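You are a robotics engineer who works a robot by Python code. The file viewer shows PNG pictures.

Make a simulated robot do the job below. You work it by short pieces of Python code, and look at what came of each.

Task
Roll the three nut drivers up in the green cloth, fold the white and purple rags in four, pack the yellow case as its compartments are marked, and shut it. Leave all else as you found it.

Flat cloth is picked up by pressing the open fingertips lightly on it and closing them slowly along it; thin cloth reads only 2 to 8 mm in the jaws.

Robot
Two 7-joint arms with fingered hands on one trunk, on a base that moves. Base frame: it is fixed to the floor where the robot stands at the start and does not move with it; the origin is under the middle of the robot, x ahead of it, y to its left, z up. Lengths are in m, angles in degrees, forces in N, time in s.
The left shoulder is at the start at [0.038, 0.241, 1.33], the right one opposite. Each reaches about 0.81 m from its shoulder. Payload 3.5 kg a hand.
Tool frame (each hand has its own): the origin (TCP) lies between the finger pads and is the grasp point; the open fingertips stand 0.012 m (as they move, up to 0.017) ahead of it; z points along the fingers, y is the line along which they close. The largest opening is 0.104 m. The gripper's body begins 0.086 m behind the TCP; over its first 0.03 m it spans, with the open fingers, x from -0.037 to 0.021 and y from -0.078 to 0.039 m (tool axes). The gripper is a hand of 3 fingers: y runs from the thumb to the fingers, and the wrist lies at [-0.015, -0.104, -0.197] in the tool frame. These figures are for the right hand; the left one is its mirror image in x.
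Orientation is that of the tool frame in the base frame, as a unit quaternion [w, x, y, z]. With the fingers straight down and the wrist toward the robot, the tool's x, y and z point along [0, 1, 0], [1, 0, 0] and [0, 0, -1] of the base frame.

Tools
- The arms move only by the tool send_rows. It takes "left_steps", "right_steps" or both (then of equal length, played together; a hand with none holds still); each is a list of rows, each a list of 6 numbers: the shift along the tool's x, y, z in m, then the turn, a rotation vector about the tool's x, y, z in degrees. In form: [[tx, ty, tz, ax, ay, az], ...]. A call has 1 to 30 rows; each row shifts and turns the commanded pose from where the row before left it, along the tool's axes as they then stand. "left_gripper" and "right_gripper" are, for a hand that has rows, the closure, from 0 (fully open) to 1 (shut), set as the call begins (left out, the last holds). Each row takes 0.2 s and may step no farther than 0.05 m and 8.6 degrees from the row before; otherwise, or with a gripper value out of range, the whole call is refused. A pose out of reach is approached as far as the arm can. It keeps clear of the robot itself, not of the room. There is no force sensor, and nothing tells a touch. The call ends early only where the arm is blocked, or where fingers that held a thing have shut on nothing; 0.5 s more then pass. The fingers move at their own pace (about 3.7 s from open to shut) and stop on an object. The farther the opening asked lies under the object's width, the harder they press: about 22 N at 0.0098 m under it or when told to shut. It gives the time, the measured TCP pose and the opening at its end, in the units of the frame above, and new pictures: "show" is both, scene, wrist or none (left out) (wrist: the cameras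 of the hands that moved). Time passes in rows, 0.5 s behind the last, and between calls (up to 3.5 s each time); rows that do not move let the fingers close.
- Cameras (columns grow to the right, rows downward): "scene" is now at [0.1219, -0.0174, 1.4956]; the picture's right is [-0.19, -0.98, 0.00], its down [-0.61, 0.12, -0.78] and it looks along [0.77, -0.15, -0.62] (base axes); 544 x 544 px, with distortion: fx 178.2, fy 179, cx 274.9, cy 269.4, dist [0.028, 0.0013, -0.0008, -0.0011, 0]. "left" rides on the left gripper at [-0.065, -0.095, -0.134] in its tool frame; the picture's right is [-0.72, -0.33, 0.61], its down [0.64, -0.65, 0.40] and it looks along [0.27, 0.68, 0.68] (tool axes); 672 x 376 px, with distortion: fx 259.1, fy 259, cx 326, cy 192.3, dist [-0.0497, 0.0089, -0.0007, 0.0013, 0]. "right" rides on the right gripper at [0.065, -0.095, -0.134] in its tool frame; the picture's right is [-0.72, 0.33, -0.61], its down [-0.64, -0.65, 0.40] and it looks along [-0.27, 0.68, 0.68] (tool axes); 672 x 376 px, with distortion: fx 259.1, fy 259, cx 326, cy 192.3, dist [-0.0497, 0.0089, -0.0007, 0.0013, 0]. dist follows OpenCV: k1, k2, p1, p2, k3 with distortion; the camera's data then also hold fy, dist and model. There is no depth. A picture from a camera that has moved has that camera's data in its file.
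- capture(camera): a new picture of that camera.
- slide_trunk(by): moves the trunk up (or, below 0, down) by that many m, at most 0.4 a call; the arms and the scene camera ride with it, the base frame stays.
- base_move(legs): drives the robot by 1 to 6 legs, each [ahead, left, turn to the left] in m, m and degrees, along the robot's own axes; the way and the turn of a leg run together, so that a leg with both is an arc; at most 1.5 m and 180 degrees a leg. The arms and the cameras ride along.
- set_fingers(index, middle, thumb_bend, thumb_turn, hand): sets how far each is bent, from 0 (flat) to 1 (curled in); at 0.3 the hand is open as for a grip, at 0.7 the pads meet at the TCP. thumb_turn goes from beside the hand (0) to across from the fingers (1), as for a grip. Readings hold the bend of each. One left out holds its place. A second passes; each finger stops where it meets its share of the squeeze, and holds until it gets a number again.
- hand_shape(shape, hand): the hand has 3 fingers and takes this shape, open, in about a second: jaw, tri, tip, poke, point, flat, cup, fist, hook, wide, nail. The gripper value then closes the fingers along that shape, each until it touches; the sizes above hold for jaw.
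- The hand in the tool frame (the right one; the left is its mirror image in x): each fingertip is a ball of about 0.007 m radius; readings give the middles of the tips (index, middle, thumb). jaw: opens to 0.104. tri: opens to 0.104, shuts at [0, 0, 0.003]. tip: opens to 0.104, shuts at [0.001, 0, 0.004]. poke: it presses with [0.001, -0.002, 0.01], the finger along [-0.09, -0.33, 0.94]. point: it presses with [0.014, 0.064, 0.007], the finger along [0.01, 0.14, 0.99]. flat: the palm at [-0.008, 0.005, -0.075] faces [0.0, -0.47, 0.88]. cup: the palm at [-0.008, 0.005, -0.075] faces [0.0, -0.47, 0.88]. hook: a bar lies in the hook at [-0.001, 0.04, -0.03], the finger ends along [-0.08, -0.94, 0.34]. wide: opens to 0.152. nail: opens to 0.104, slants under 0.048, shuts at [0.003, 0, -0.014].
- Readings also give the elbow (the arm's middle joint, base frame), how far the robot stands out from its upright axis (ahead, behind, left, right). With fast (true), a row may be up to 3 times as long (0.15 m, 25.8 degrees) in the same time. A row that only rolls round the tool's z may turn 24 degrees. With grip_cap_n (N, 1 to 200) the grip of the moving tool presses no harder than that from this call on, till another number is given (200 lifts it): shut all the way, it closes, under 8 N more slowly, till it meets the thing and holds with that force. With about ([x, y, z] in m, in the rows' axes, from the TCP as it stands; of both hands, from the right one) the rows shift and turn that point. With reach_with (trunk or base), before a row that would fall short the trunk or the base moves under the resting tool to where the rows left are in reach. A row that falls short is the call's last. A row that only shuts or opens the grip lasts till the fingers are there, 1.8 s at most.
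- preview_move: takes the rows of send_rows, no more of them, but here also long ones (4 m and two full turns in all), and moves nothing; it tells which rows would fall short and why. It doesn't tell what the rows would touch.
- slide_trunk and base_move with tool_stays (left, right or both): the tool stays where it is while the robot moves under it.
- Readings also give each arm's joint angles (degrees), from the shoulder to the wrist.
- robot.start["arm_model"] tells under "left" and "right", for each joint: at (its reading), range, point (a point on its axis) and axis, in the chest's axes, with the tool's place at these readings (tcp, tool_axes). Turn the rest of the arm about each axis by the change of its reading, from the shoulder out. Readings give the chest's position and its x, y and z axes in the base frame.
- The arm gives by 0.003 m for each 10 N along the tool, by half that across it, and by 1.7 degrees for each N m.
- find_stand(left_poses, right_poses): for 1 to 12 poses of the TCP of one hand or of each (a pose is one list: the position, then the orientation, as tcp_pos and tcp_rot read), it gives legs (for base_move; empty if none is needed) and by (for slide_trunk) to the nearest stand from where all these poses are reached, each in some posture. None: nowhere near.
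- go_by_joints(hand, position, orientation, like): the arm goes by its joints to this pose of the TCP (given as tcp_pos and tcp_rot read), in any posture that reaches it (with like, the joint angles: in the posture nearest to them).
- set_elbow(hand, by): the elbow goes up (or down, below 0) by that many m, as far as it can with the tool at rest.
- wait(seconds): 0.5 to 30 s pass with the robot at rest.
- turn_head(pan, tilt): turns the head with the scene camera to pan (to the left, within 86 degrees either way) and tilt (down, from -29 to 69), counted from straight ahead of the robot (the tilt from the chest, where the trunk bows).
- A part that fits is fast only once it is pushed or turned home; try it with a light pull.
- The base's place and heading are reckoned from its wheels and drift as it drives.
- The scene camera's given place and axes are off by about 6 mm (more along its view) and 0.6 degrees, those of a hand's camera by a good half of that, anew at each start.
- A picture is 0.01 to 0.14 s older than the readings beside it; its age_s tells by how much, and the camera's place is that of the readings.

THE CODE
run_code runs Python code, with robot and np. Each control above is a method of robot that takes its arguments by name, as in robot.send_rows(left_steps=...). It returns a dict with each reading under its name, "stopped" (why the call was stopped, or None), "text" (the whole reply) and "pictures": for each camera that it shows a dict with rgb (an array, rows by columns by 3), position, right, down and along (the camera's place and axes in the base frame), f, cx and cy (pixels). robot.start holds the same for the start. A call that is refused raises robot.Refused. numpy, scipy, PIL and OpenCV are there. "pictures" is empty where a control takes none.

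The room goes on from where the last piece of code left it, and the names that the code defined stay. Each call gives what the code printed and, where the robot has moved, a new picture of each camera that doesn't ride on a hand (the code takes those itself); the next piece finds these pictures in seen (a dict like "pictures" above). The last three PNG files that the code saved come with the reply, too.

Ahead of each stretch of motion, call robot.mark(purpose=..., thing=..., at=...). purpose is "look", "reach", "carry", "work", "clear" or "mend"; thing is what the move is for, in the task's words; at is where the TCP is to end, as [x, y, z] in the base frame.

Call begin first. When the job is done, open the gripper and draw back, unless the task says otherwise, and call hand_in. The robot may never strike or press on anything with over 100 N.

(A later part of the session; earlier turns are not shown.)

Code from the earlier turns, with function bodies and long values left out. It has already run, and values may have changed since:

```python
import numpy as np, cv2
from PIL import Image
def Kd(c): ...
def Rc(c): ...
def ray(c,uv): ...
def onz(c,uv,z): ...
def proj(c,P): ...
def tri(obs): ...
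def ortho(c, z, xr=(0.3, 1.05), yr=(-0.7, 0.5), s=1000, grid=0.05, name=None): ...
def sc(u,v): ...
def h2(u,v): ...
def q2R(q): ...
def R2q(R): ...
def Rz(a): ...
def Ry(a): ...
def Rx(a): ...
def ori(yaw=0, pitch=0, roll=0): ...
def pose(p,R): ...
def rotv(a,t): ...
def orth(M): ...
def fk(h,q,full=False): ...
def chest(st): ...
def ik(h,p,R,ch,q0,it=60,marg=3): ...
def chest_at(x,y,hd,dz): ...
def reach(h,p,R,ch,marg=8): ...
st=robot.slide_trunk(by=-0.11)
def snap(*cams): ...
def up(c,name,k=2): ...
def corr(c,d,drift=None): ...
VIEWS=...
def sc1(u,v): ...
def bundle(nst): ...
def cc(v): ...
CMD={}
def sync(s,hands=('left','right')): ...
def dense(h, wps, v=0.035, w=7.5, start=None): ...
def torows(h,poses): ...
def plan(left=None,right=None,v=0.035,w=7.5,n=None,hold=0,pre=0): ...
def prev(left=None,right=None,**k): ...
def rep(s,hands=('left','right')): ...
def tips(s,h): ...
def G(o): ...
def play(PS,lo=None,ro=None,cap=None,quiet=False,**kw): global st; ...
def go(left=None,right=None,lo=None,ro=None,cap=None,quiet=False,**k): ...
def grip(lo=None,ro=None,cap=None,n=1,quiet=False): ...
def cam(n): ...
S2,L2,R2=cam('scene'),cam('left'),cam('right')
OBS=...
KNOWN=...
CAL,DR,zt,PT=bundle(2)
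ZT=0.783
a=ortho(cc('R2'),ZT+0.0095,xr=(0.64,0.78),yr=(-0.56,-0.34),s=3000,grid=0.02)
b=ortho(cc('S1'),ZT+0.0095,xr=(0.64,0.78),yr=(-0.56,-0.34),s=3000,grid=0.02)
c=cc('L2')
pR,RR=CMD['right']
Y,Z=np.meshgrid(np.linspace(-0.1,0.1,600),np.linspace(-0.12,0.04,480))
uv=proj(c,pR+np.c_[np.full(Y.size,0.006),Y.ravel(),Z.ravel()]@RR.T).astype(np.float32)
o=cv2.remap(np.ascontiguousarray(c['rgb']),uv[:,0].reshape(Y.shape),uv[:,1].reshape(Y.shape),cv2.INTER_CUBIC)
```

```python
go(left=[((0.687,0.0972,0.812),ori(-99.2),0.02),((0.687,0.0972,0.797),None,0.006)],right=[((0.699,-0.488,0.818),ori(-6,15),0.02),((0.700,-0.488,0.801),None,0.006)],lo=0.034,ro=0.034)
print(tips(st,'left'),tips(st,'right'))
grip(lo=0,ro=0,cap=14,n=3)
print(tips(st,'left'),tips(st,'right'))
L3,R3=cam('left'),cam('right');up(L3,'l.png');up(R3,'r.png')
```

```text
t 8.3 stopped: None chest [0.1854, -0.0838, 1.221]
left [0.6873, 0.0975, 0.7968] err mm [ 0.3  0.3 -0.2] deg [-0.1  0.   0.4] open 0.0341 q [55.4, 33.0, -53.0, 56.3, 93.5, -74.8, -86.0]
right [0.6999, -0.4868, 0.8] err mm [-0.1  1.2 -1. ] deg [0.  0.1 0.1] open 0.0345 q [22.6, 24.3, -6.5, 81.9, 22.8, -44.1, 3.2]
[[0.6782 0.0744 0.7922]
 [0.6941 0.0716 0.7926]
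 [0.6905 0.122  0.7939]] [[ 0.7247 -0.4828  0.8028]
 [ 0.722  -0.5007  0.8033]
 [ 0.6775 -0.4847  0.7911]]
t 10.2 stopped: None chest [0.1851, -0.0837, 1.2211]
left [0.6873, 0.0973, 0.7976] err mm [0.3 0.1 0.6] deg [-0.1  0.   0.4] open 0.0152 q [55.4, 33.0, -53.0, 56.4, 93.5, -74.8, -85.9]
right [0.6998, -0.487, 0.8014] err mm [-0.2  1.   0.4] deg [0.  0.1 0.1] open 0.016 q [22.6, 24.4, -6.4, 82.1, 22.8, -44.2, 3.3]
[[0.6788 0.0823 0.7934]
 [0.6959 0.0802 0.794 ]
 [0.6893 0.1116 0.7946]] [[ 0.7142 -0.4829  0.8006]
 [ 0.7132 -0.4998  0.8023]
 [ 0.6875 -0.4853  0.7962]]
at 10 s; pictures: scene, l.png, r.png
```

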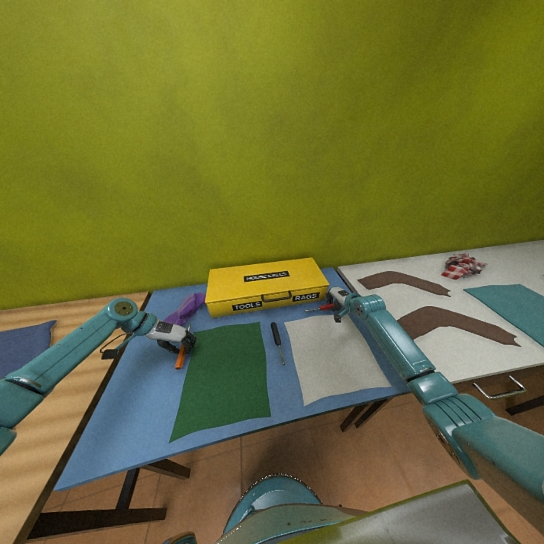

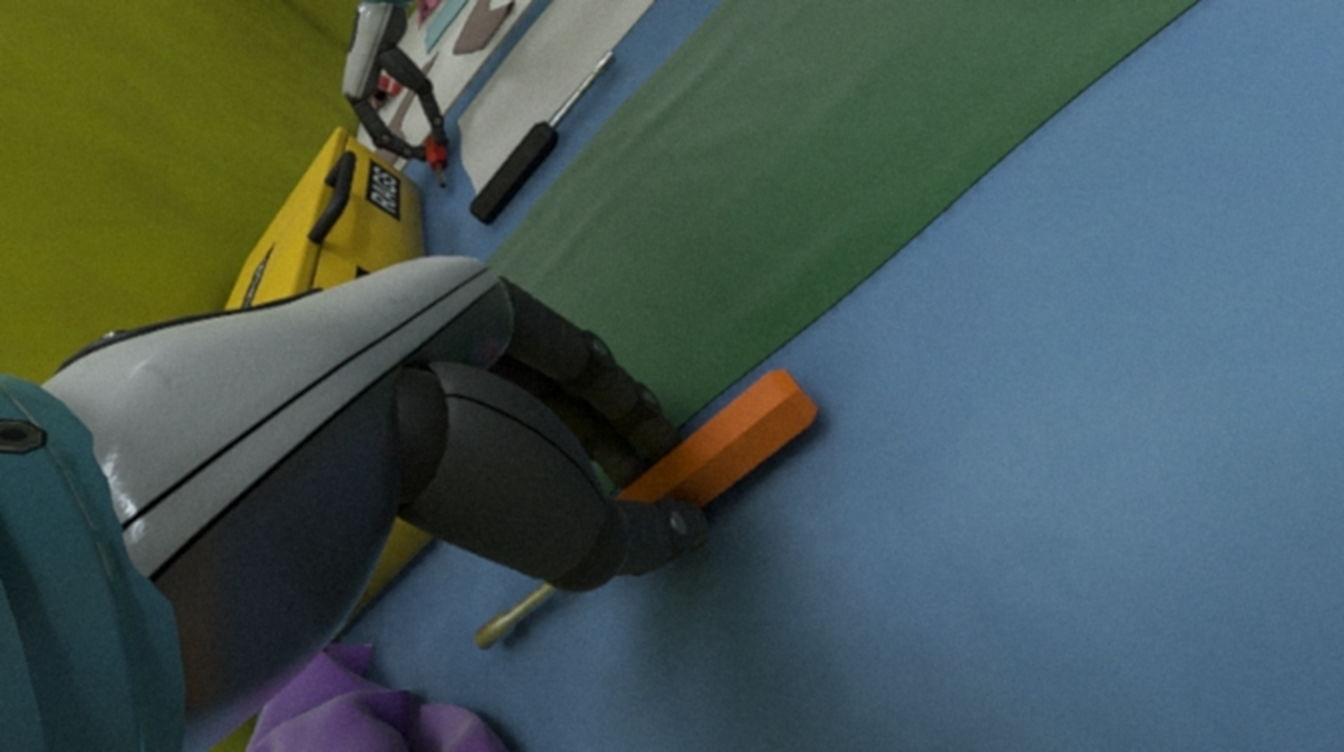

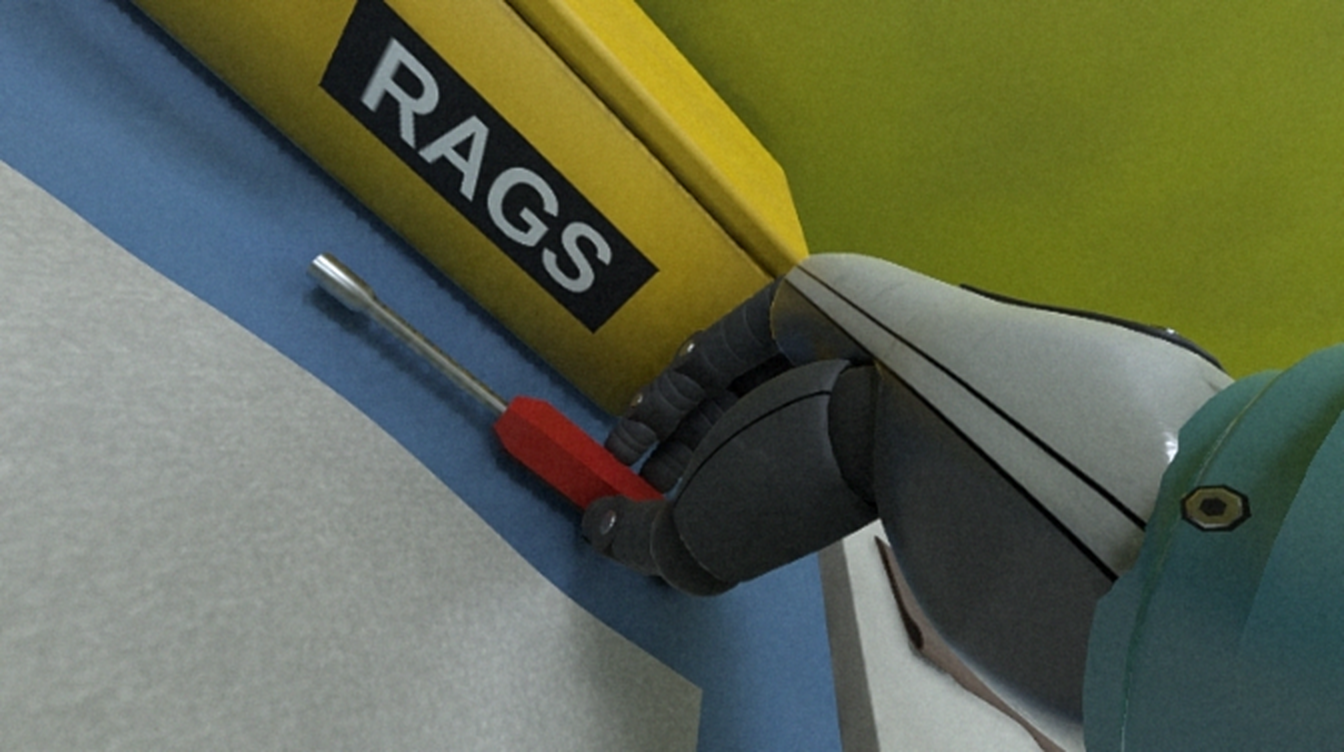

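```python
robot.mark(purpose='carry',thing='orange and red nut drivers',at=[0.53,-0.075,0.80])
go(left=[((0.687,0.0972,0.807),None,0.005),((0.683,0.100,0.835),None,0.015)],right=[((0.699,-0.488,0.811),None,0.005),((0.688,-0.484,0.838),None,0.015)])
L4,R4=cam('left'),cam('right')
Image.fromarray(np.vstack([L4['rgb'],R4['rgb']])).resize((1008,1128),Image.LANCZOS).save('l.png')
```

```text
t 11.5 stopped: stopped in row 4 (right hand): the held thing left the tool; the commanded pose is now the measured one chest [0.1853, -0.0837, 1.2215]
left [0.6833, 0.1005, 0.8352] err mm [0.3 0.5 0.2] deg [-0.1  0.   0.4] open 0.0144 q [57.1, 37.6, -53.9, 65.0, 95.3, -76.3, -79.9]
right [0.6876, -0.4833, 0.8375] err mm [-0.4  0.7 -0.5] deg [0.1 0.1 0. ] open 0.0 q [20.7, 26.1, -4.8, 91.5, 22.4, -51.5, 6.1]
t: 11.5
left_tcp_pos: [0.6833, 0.1005, 0.8352]
left_tcp_rot: [0.001, 0.997, -0.077, 0.0]
left_opening: 0.0144
left_shape: jaw
left_bend: [0.64, 0.64, 0.65, 1.0]
left_fingertips: [[-0.005, 0.0146, 0.004], [0.0107, 0.0154, 0.0031], [0.0, -0.013, 0.0026]]
left_joint angles: [57.1, 37.6, -53.9, 65.0, 95.3, -76.3, -79.9]
left_elbow: [0.453, 0.296, 1.071]
right_tcp_pos: [0.6876, -0.4833, 0.8375]
right_tcp_rot: [0.096, 0.737, 0.664, 0.087]
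right_opening: 0.0
right_shape: jaw
right_bend: [0.7, 0.7, 0.71, 1.0]
right_fingertips: [[0.0062, 0.0049, 0.0033], [-0.0107, 0.0066, 0.0034], [-0.0003, -0.0078, 0.
Traceback (most recent call last):
  File "code17", line 3, in <module>
    go(left=[((0.687,0.0972,0.807),None,0.005),((0.683,0.100,0.835),None,0.015)],right=[((0.699,-0.488,0.811),None,0.005),((0.688,-0.484,0.838),None,0.015)])
    ~~^^^^^^^^^^^^^^^^^^^^^^^^^^^^^^^^^^^^^^^^^^^^^^^^^^^^^^^^^^^^^^^^^^^^^^^^^^^^^^^^^^^^^^^^^^^^^^^^^^^^^^^^^^^^^^^^^^^^^^^^^^^^^^^^^^^^^^^^^^^^^^^^^^^^^^^
  File "code12", line 57, in go
    return play(plan(left,right,**k)[0],lo,ro,cap,quiet)
  File "code12", line 53, in play
    rep(st,PS.keys());print(st['text'][:600]);sync(st,PS.keys());raise RuntimeError('stopped')
                                                                 ^^^^^^^^^^^^^^^^^^^^^^^^^^^^^
RuntimeError: stopped
at 12 s; pictures: scene
```

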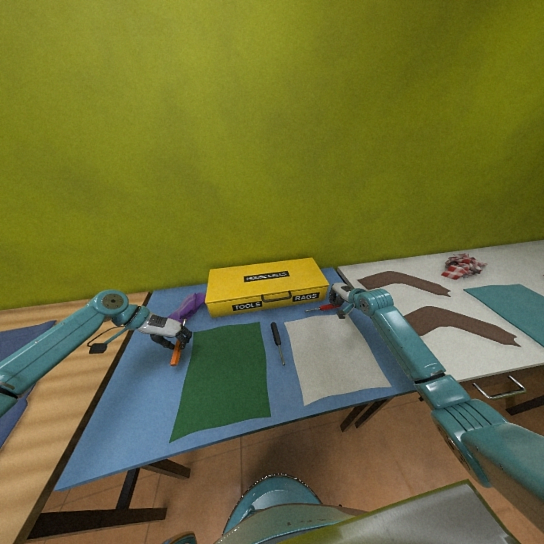

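```python
L4,R4=cam('left'),cam('right')
up(L4,'l.png');up(R4,'r.png')
a=ortho(cc('R2'),ZT+0.0095,xr=(0.64,0.78),yr=(-0.56,-0.34),s=3000,grid=0.02);b=ortho(R4,ZT+0.0095,xr=(0.64,0.78),yr=(-0.56,-0.34),s=3000,grid=0.02)
Image.fromarray(np.hstack([a,b])).save('s.png')
```

```text
at 12 s; pictures: l.png, r.png, s.png
```

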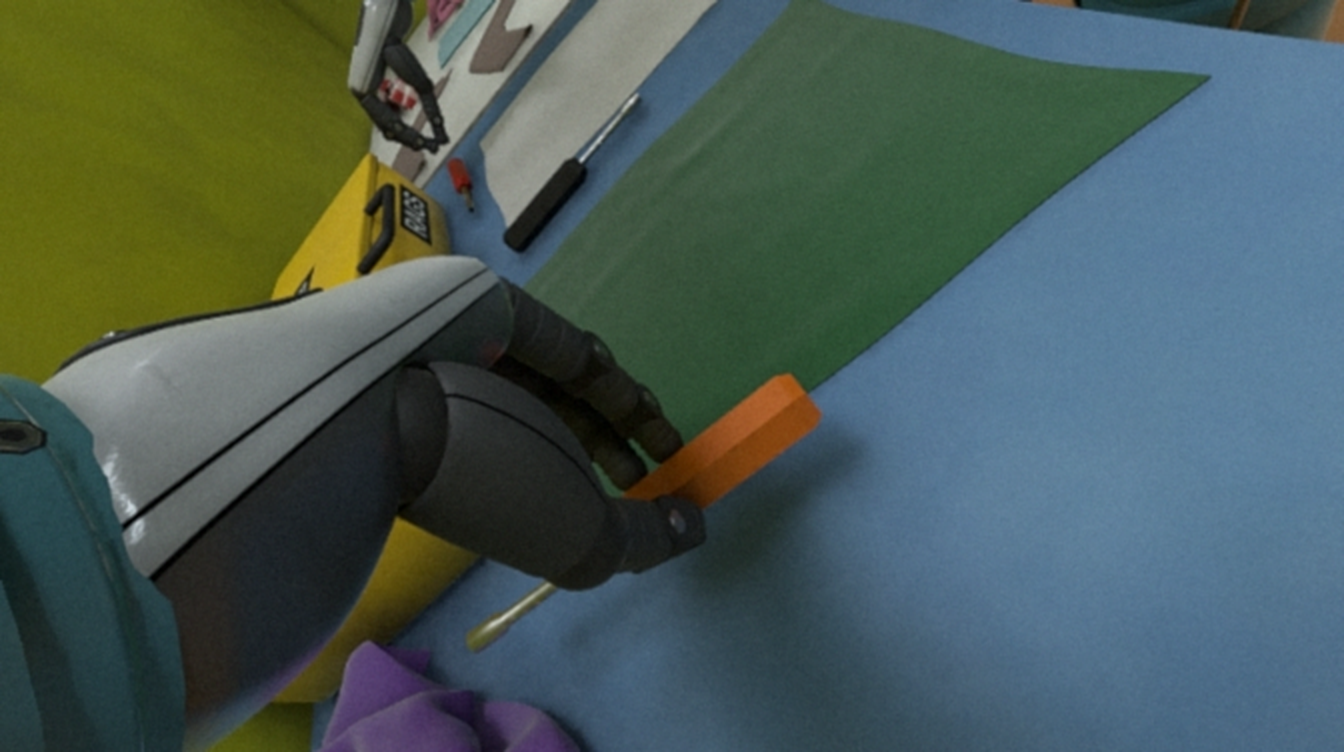

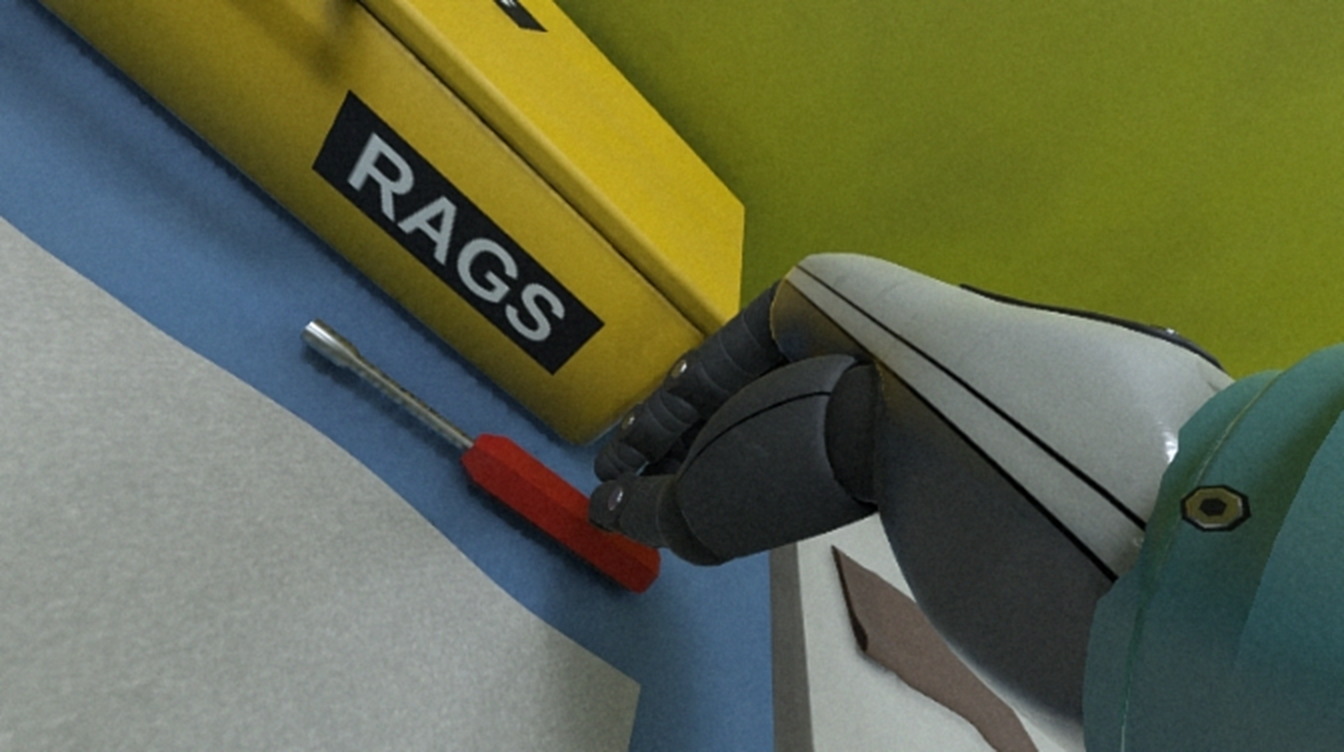

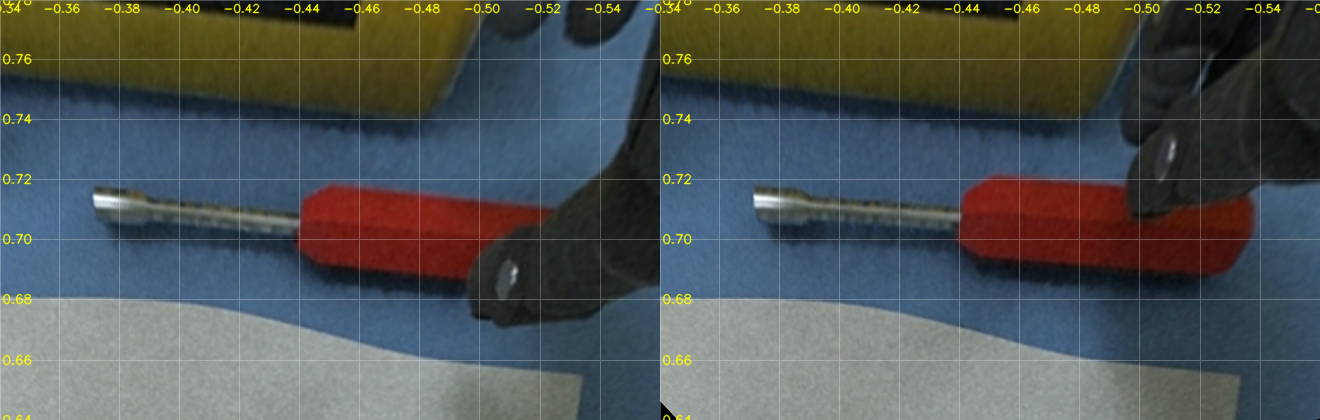

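```python
for k,c,n in(('L3',L3,'left'),('L4',L4,'left'),('R3',R3,'right'),('R4',R4,'right')):VIEWS[k]=(c['raw'],n,1)
for v,d in {'R3':dict(wFR=(702,689),rBL=(319,85),rBR=(594,333),rTR=(660,269)),'R4':dict(wFR=(641,685),rBL=(313,168),rBR=(552,375),rTR=(605,324),rTL=(348,90),cRR=(744,208),hTR=(547,31),hBR=(516,27)),
 'L4':dict(gNL=(1213,76),bt=(637,96),wFR=(479,145),cTR=(370,152)),'L3':dict(bt=(611,54),wFR=(457,122),cTR=(337,126))}.items():
    OBS+=[(v,k,h2(*uv)) for k,uv in d.items()]
CAL,DR,zt,PT=bundle(2)
print(CAL,DR)
for k in('bt','ot','rt','cB','wFR','gNL','gNR','gFL','gFR'):print(k,PT[k])
# where is the orange handle in the left hand?  butt face corners and tip
c=cc('L4');pL,RL=CMD['left']
for nm_,uv in(('tip',(474,642)),):
    o,v=ray(c,h2(*uv));o=RL.T@(o-pL);v=RL.T@v
    print(nm_,[(o+v*(y-o[1])/v[1]).round(4) for y in(-0.003,0,0.003)])
def drawhex(c,im,p,ax,up_,R=0.011,L=0.085,k=3):
    ax=ax/np.linalg.norm(ax);s=np.cross(up_,ax);s/=np.linalg.norm(s);u=np.cross(ax,s)
    ring=np.array([p+R*(np.cos(t)*s+np.sin(t)*u) for t in np.radians(np.arange(0,361,60))])
    f=lambda P:((proj(c,P)+.5)*k-.5).astype(np.int32)
    cv2.polylines(im,[f(ring),f(ring+ax*L)],False,(0,255,255),1)
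    for q in ring:cv2.polylines(im,[f([q,q+ax*L])],False,(0,255,255),1)
    cv2.polylines(im,[f([p,p+ax*0.162])],False,(255,255,255),1)
c=cc('R4');im=cv2.resize(c['rgb'],None,fx=4,fy=4,interpolation=cv2.INTER_CUBIC)
bu=onz(c,h2(312,328),zt+0.0095);print(bu)
drawhex(c,im,bu-0.162*np.array([0.06,0.998,0]),np.array([0.06,0.998,0]),np.array([0,0,1.]),k=4)
Image.fromarray(im[560:1260,540:1440]).save('r.png')
```

```text
rms 0.5802908897017013 zt 0.7835544291413101 +- 0.0018554660442409927
{'scene': array([-0.002 , -0.0024, -0.0038,  0.0041,  0.0048,  0.0089]), 'left': array([ 0.0004, -0.    ,  0.0024, -0.0023,  0.0016,  0.0014]), 'right': array([ 0.0006, -0.0016,  0.0027, -0.0023,  0.0061, -0.0038])} [array([-0.0022,  0.0003, -0.002 ]), array([0., 0., 0.])]
bt [ 0.5388 -0.2158  0.7932]
ot [0.7922 0.0804 0.7912]
rt [ 0.7131 -0.372   0.7926]
cB [ 0.8032 -0.0005  0.7876]
wFR [ 0.6602 -0.5409  0.7835]
gNL [0.4604 0.1094 0.7831]
gNR [ 0.4291 -0.1399  0.7842]
gFL [0.7596 0.0673 0.7836]
gFR [ 0.7273 -0.1814  0.7835]
tip [array([ 0.0989, -0.003 , -0.004 ]), array([ 0.1044, -0.    ,  0.0003]), array([0.1098, 0.003 , 0.0046])]
[ 0.7126 -0.3727  0.7931]
at 12 s; pictures: r.png
```

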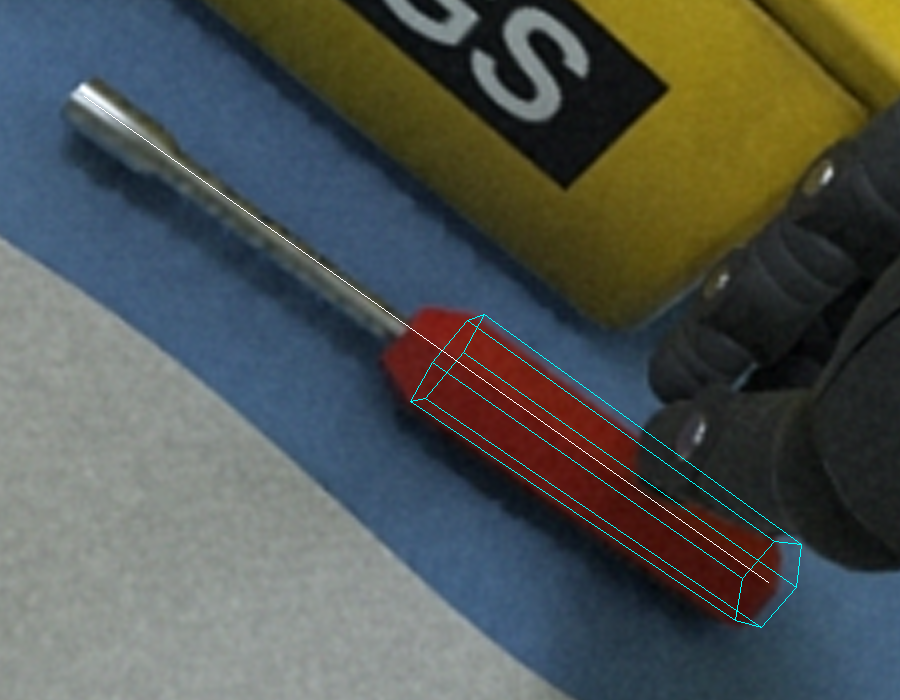

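```python
ZT=0.783
GA=-8.0;GU=Rz(GA)@np.array([1,0,0.]);GV=Rz(GA)@np.array([0,1,0.]);G0=np.array([0.4448,-0.0153,0])
def gp(s,v,z): return G0+s*GU+v*GV+np.array([0,0,z])
Lw=[(gp(0.15,0.02,0.838),ori(-40),0.03),(gp(0.10,-0.038,0.815),ori(GA),0.02),(gp(0.10,-0.038,0.7995),None,0.006)]
Rw=[((0.700,-0.497,0.830),ori(-4,12),0.004),((0.7035,-0.498,0.815),None,0.004),((0.7035,-0.498,0.7975),None,0.004)]
prev(left=Lw,right=Rw)
robot.mark(purpose='carry',thing='orange nut driver (right hand regrips the red one)',at=list(gp(0.10,-0.038,0.7995)))
go(left=Lw,right=Rw,ro=0.031)
print(tips(st,'left'),tips(st,'right'))
L5,R5=cam('left'),cam('right')
up(L5,'l.png');up(R5,'r.png')
```

```text
15 rows: every row is in reach
left fingertips at the last pose, as now bent (base frame): [[0.553, -0.075, 0.795], [0.555, -0.058, 0.796], [0.525, -0.065, 0.796]]
right fingertips at the last pose, as now bent (base frame): [[0.71, -0.492, 0.795], [0.71, -0.509, 0.795], [0.697, -0.497, 0.793]]
t 13.0 stopped: stopped in row 5 (left hand): the held thing left the tool; the commanded pose is now the measured one chest [0.1853, -0.0837, 1.2215]
left [0.6341, 0.0284, 0.8374] err mm [95.6 95.2 37.9] deg [  0.3   0.1 -55.9] open 0.0 q [45.5, 44.7, -55.8, 100.8, 64.8, -54.5, -15.6]
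right [0.699, -0.4965, 0.8315] err mm [-4.5  1.5 34. ] deg [ 0.1 -0.5 -0.5] open 0.0312 q [25.2, 27.6, -6.4, 84.7, 27.4, -51.5, 2.0]
t: 13.0
left_tcp_pos: [0.6341, 0.0284, 0.8374]
left_tcp_rot: [-0.002, 0.974, 0.226, 0.001]
left_opening: 0.0
left_shape: jaw
left_bend: [0.69, 0.71, 0.7, 1.0]
left_fingertips: [[-0.0056, 0.0058, 0.0051], [0.0106, 0.0043, 0.004], [0.0003, -0.005, 0.0041]]
left_joint angles: [45.5, 44.7, -55.8, 100.8, 64.8, -54.5, -15.6]
left_elbow: [0.409, 0.33, 1.0491]
right_tcp_pos: [0.699, -0.4965, 0.8315]
right_tcp_rot: [0.079, 0.73, 0.675, 0.075]
right_opening: 0.0312
right_shape: jaw
right_bend: [0.58, 0.58, 0.58, 1.0]
right_fingertips: [[0.0058, 0.0221, 0.0043], [-0.0112, 0.023, 0.004], [0.0007, -0.0229,
Traceback (most recent call last):
  File "code20", line 9, in <module>
    go(left=Lw,right=Rw,ro=0.031)
    ~~^^^^^^^^^^^^^^^^^^^^^^^^^^^
  File "code12", line 57, in go
    return play(plan(left,right,**k)[0],lo,ro,cap,quiet)
  File "code12", line 53, in play
    rep(st,PS.keys());print(st['text'][:600]);sync(st,PS.keys());raise RuntimeError('stopped')
                                                                 ^^^^^^^^^^^^^^^^^^^^^^^^^^^^^
RuntimeError: stopped
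at 13 s; pictures: scene
```

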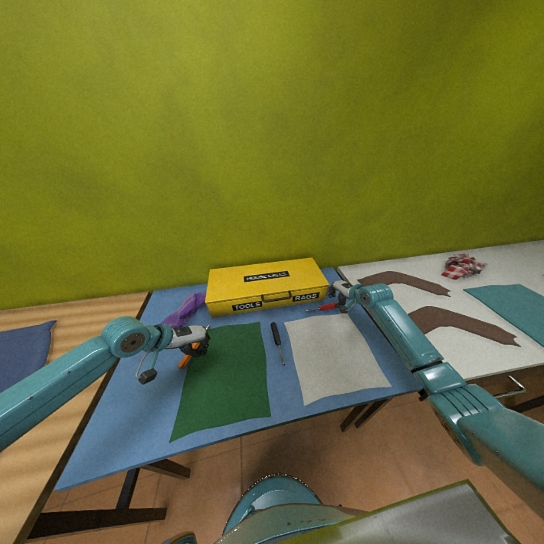

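```python
robot.wait(seconds=0.5)
S5,L5,R5=cam('scene'),cam('left'),cam('right')
up(L5,'l.png');up(R5,'r.png')
a=ortho(L5,ZT+0.0095,xr=(0.56,0.82),yr=(-0.04,0.18),s=2500,grid=0.02);b=ortho(S5,ZT+0.0095,xr=(0.56,0.82),yr=(-0.04,0.18),s=2500,grid=0.02)
Image.fromarray(np.hstack([a,b])).save('s.png')
```

```text
at 14 s; pictures: scene, l.png, r.png, s.png
```

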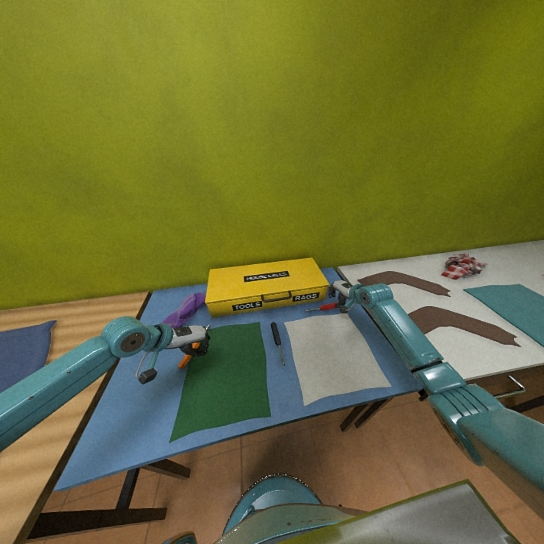

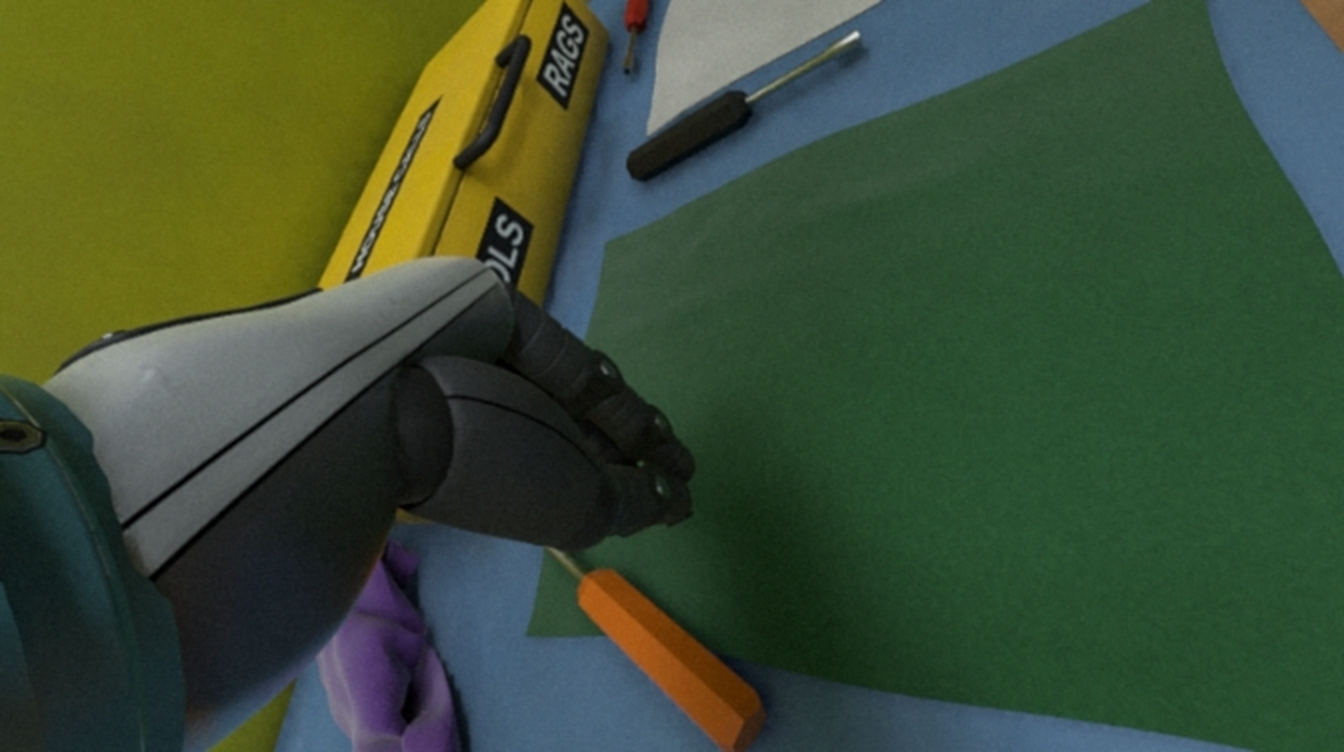

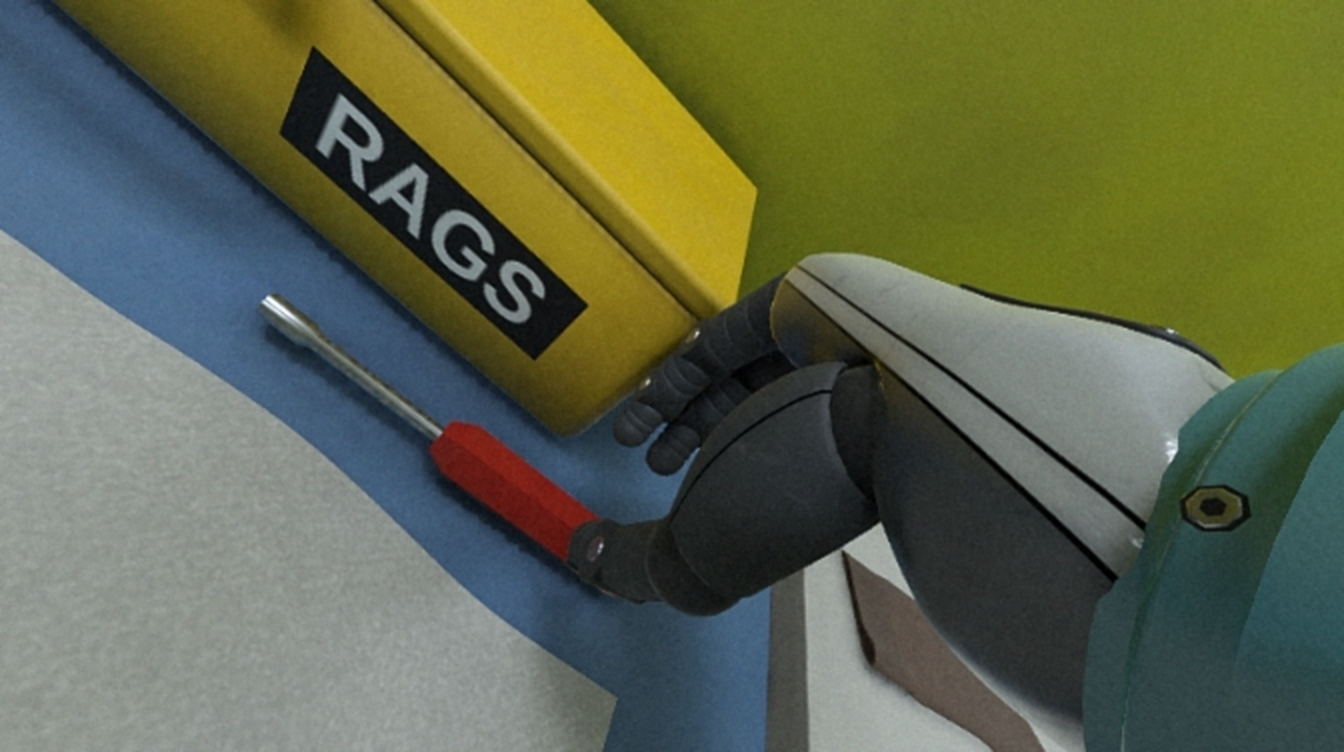

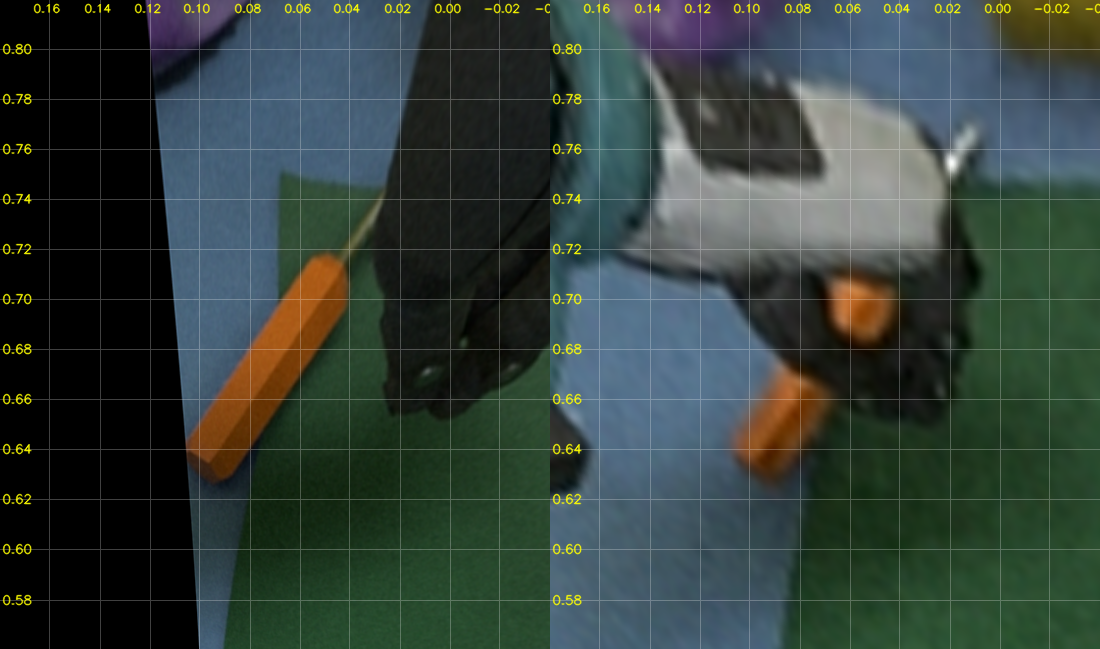

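```python
def side(c,y,xr,zr,s=4000,grid=0.01):
    W=int((xr[1]-xr[0])*s);H=int((zr[1]-zr[0])*s)
    X,Z=np.meshgrid(xr[0]+(np.arange(W)+.5)/s,zr[1]-(np.arange(H)+.5)/s)
    uv=proj(c,np.c_[X.ravel(),np.full(X.size,y),Z.ravel()]).astype(np.float32)
    o=cv2.remap(np.ascontiguousarray(c['rgb']),uv[:,0].reshape(H,W),uv[:,1].reshape(H,W),cv2.INTER_CUBIC);ov=o.copy()
    for x in np.arange(xr[0],xr[1],grid):cv2.line(ov,(int((x-xr[0])*s),0),(int((x-xr[0])*s),H),(255,255,255),1)
    for z in np.arange(zr[0],zr[1],grid):cv2.line(ov,(0,int((zr[1]-z)*s)),(W,int((zr[1]-z)*s)),(255,255,255),1)
    o=cv2.addWeighted(ov,.25,o,.75,0)
    for x in np.arange(xr[0],xr[1],grid*2):cv2.putText(o,'%.2f'%x,(int((x-xr[0])*s)-15,12),0,.4,(255,255,0),1,cv2.LINE_AA)
    for z in np.arange(zr[0],zr[1],grid*2):cv2.putText(o,'%.2f'%z,(2,int((zr[1]-z)*s)+4),0,.4,(255,255,0),1,cv2.LINE_AA)
    return o
Image.fromarray(side(cc('L3'),-0.484,(0.62,0.80),(0.76,0.92))).save('l.png')
# the orange handle in the left hand's earlier close picture, with a model hexagon at two heights
c=cc('L3');im=cv2.resize(c['rgb'],None,fx=4,fy=4,interpolation=cv2.INTER_CUBIC)
ax=np.array([np.cos(np.radians(-9.2)),np.sin(np.radians(-9.2)),0])
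drawhex(c,im,np.array([0.633,0.106,0.7925]),ax,np.array([0,0,1.]),k=4)
Image.fromarray(im[650:1350,880:1780]).save('r.png')
```

```text
at 14 s; pictures: l.png, r.png
```

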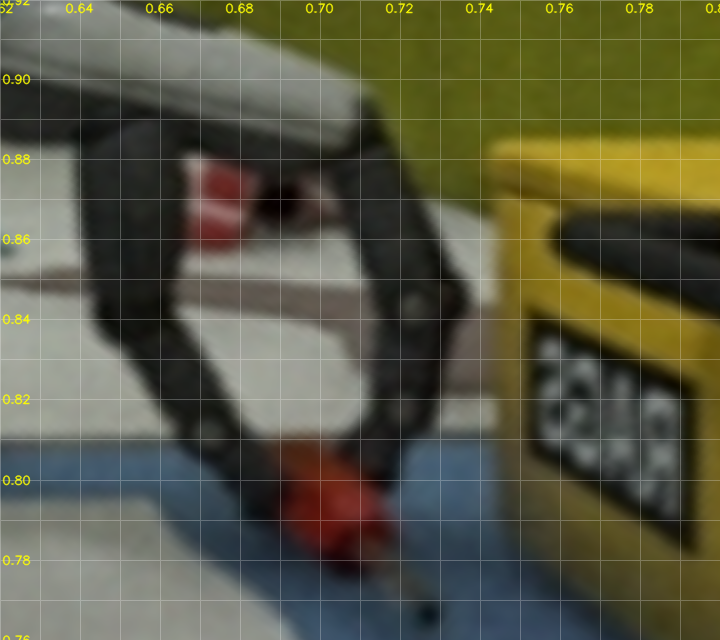

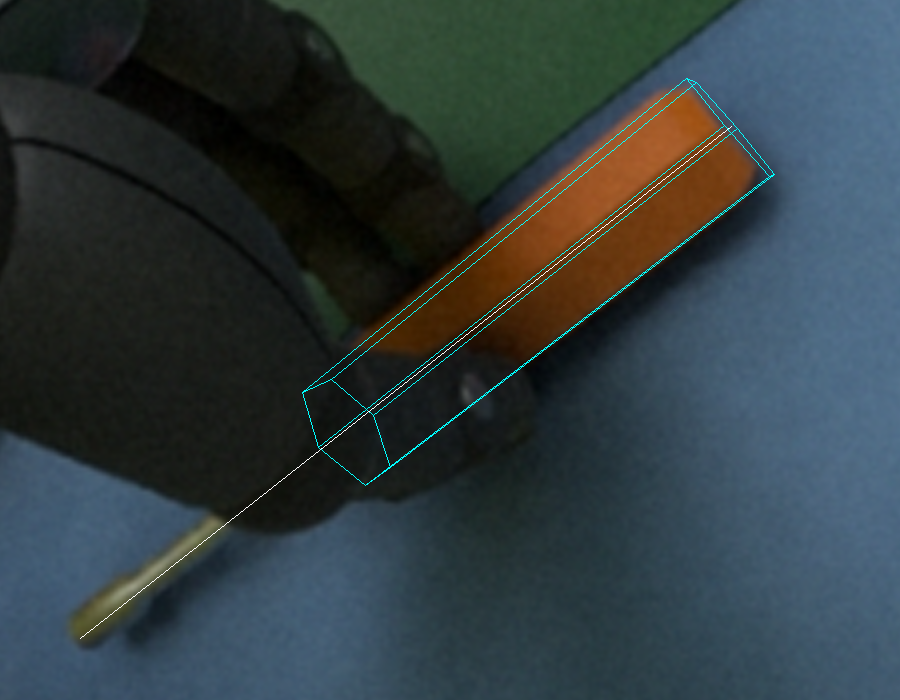

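```python
robot.mark(purpose='mend',thing='orange and red nut drivers',at=[0.703,-0.498,0.796])
go(left=[((0.675,0.062,0.835),ori(-118),0.02),((0.6796,0.0659,0.822),ori(-122),0.01)],right=[((0.703,-0.498,0.812),None,0.006),((0.7035,-0.498,0.799),None,0.003)],lo=0.034)
print(tips(st,'right'),st['right_fingertips'])
for z in(0.7965,0.794):
    go(right=[((0.7035,-0.498,z),None,0.002)]);print(tips(st,'right'),st['right_fingertips'],st['right_bend'])
    if st['right_tcp_pos'][2]-z>0.0012:break
L6,R6=cam('left'),cam('right')
up(L6,'l.png');up(R6,'r.png')
```

```text
t 15.8 stopped: None chest [0.1851, -0.0835, 1.2215]
left [0.679, 0.0666, 0.8217] err mm [-0.6  0.7 -0.3] deg [-0.1  0.1 -0.2] open 0.0335 q [63.8, 24.8, -58.8, 47.1, 94.4, -88.4, -102.9]
right [0.7033, -0.4976, 0.7993] err mm [-0.2  0.4  0.3] deg [0. 0. 0.] open 0.0312 q [25.6, 26.1, -7.6, 78.0, 27.7, -45.4, -0.4]
[[ 0.7262 -0.4936  0.7999]
 [ 0.7257 -0.5106  0.8003]
 [ 0.6817 -0.4952  0.7917]] [[0.0058, 0.0221, 0.0043], [-0.0112, 0.023, 0.004], [0.0007, -0.0229, 0.0027]]
t 16.4 stopped: None chest [0.1852, -0.0837, 1.2216]
right [0.7035, -0.498, 0.7975] err mm [0. 0. 1.] deg [0. 0. 0.] open 0.0313 q [25.6, 26.0, -7.6, 77.6, 27.7, -45.0, -0.5]
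[[ 0.7264 -0.494   0.7981]
 [ 0.7259 -0.511   0.7985]
 [ 0.6819 -0.4956  0.7899]] [[0.0058, 0.0221, 0.0043], [-0.0112, 0.023, 0.004], [0.0007, -0.0229, 0.0027]] [0.58, 0.58, 0.58, 1.0]
t 17.1 stopped: None chest [0.1847, -0.0833, 1.2216]
right [0.7035, -0.4977, 0.7973] err mm [0.  0.3 3.3] deg [0. 0. 0.] open 0.0319 q [25.7, 26.0, -7.7, 77.4, 27.8, -45.0, -0.6]
[[ 0.7264 -0.4937  0.7979]
 [ 0.7259 -0.5107  0.7983]
 [ 0.6819 -0.4953  0.7897]] [[0.0058, 0.0221, 0.0043], [-0.0112, 0.023, 0.004], [0.0007, -0.0229, 0.0027]] [0.58, 0.58, 0.57, 1.0]
at 17 s; pictures: scene, l.png, r.png
```

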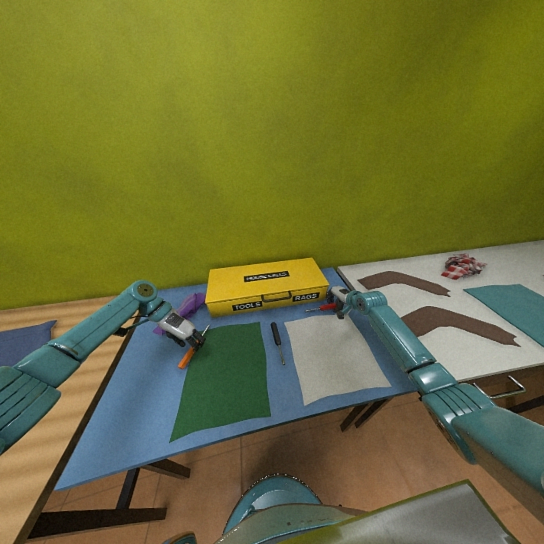

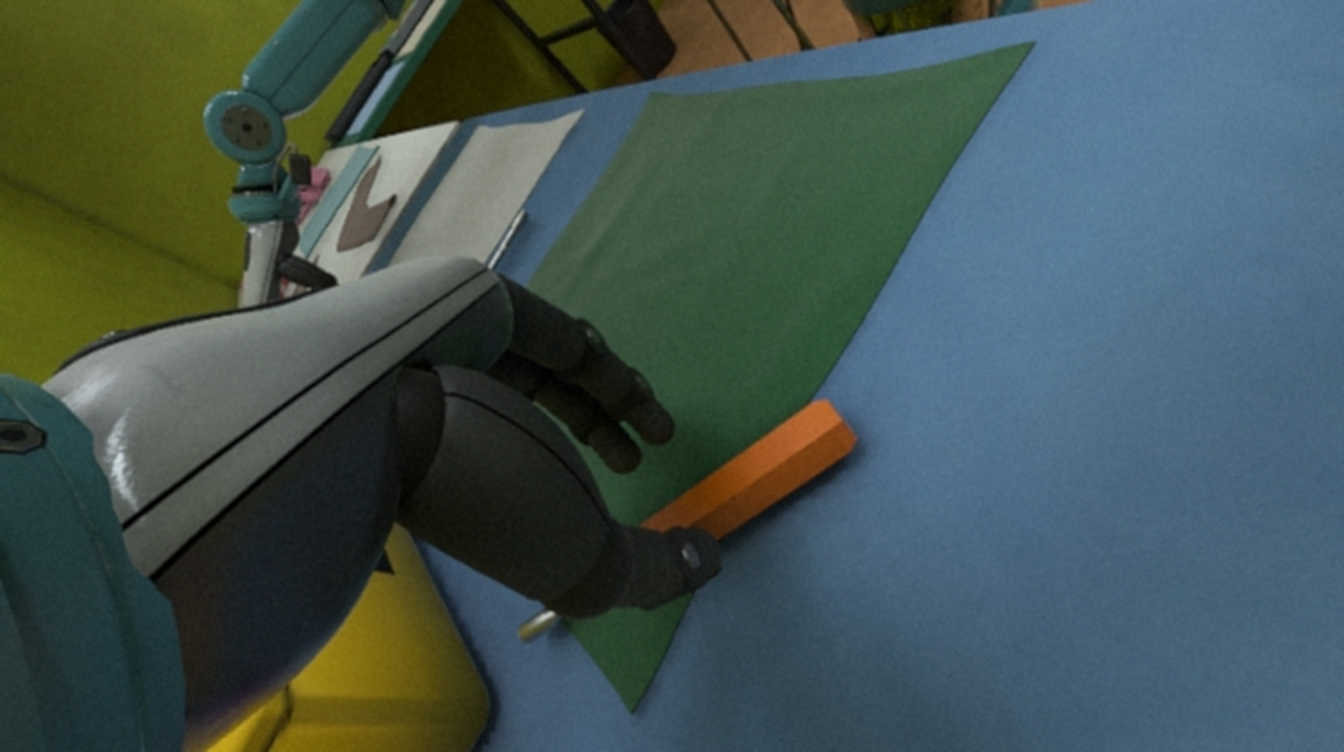

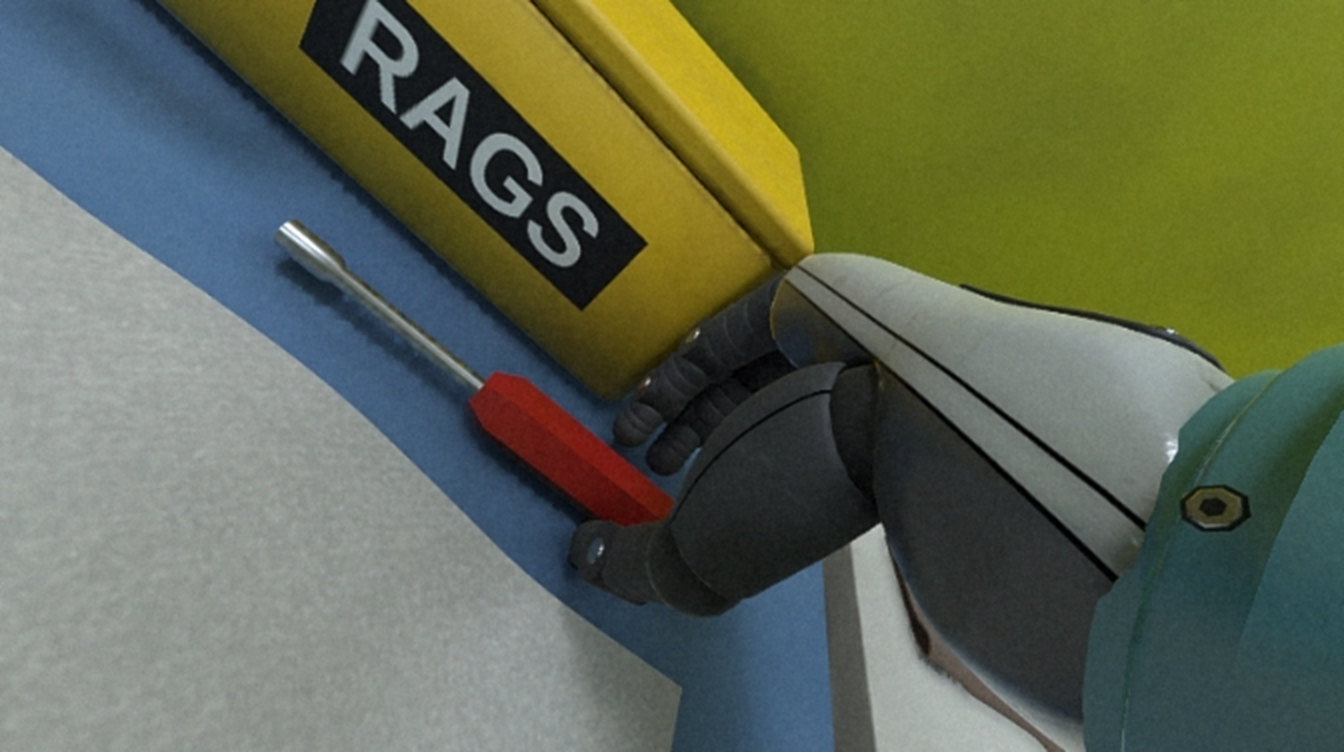

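```python
print(onz(L6,h2(527,632),0.7935),onz(L6,h2(840,422),0.7925))
go(left=[((0.6796,0.0659,0.803),None,0.01),((0.6796,0.0659,0.7948),None,0.004)])
go(left=[(CMD['left'][0],None)],right=[((0.7025,-0.498,0.7945),ori(-4,8))],lo=0,ro=0,cap=14,n=4,hold=3)
print(tips(st,'left'),tips(st,'right'))
L7,R7=cam('left'),cam('right')
Image.fromarray(np.vstack([L7['rgb'],R7['rgb']])).resize((1008,1128),Image.LANCZOS).save('l.png')
```

```text
[0.764  0.0058 0.7935] [0.634  0.0987 0.7925]
t 18.4 stopped: None chest [0.1848, -0.0834, 1.2216]
left [0.6796, 0.0661, 0.795] err mm [0.  0.2 0.2] deg [ 0.  0. -0.] open 0.0335 q [63.1, 21.4, -58.9, 39.5, 93.3, -86.7, -108.0]
t 19.9 stopped: None chest [0.1852, -0.0837, 1.2215]
left [0.6796, 0.0662, 0.7948] err mm [0.  0.3 0. ] deg [ 0.   0.1 -0. ] open 0.0181 q [63.1, 21.5, -58.9, 39.7, 93.3, -86.7, -107.9]
right [0.7023, -0.4976, 0.7958] err mm [-0.2  0.4  1.3] deg [0.3 0.  0. ] open 0.0185 q [28.7, 26.4, -9.0, 75.3, 28.9, -50.0, -1.1]
[[0.6678 0.0592 0.7906]
 [0.6805 0.0469 0.7915]
 [0.6899 0.0811 0.7916]] [[ 0.7177 -0.4931  0.7938]
 [ 0.7172 -0.5101  0.7949]
 [ 0.6859 -0.4965  0.7911]]
at 20 s; pictures: scene, l.png
```

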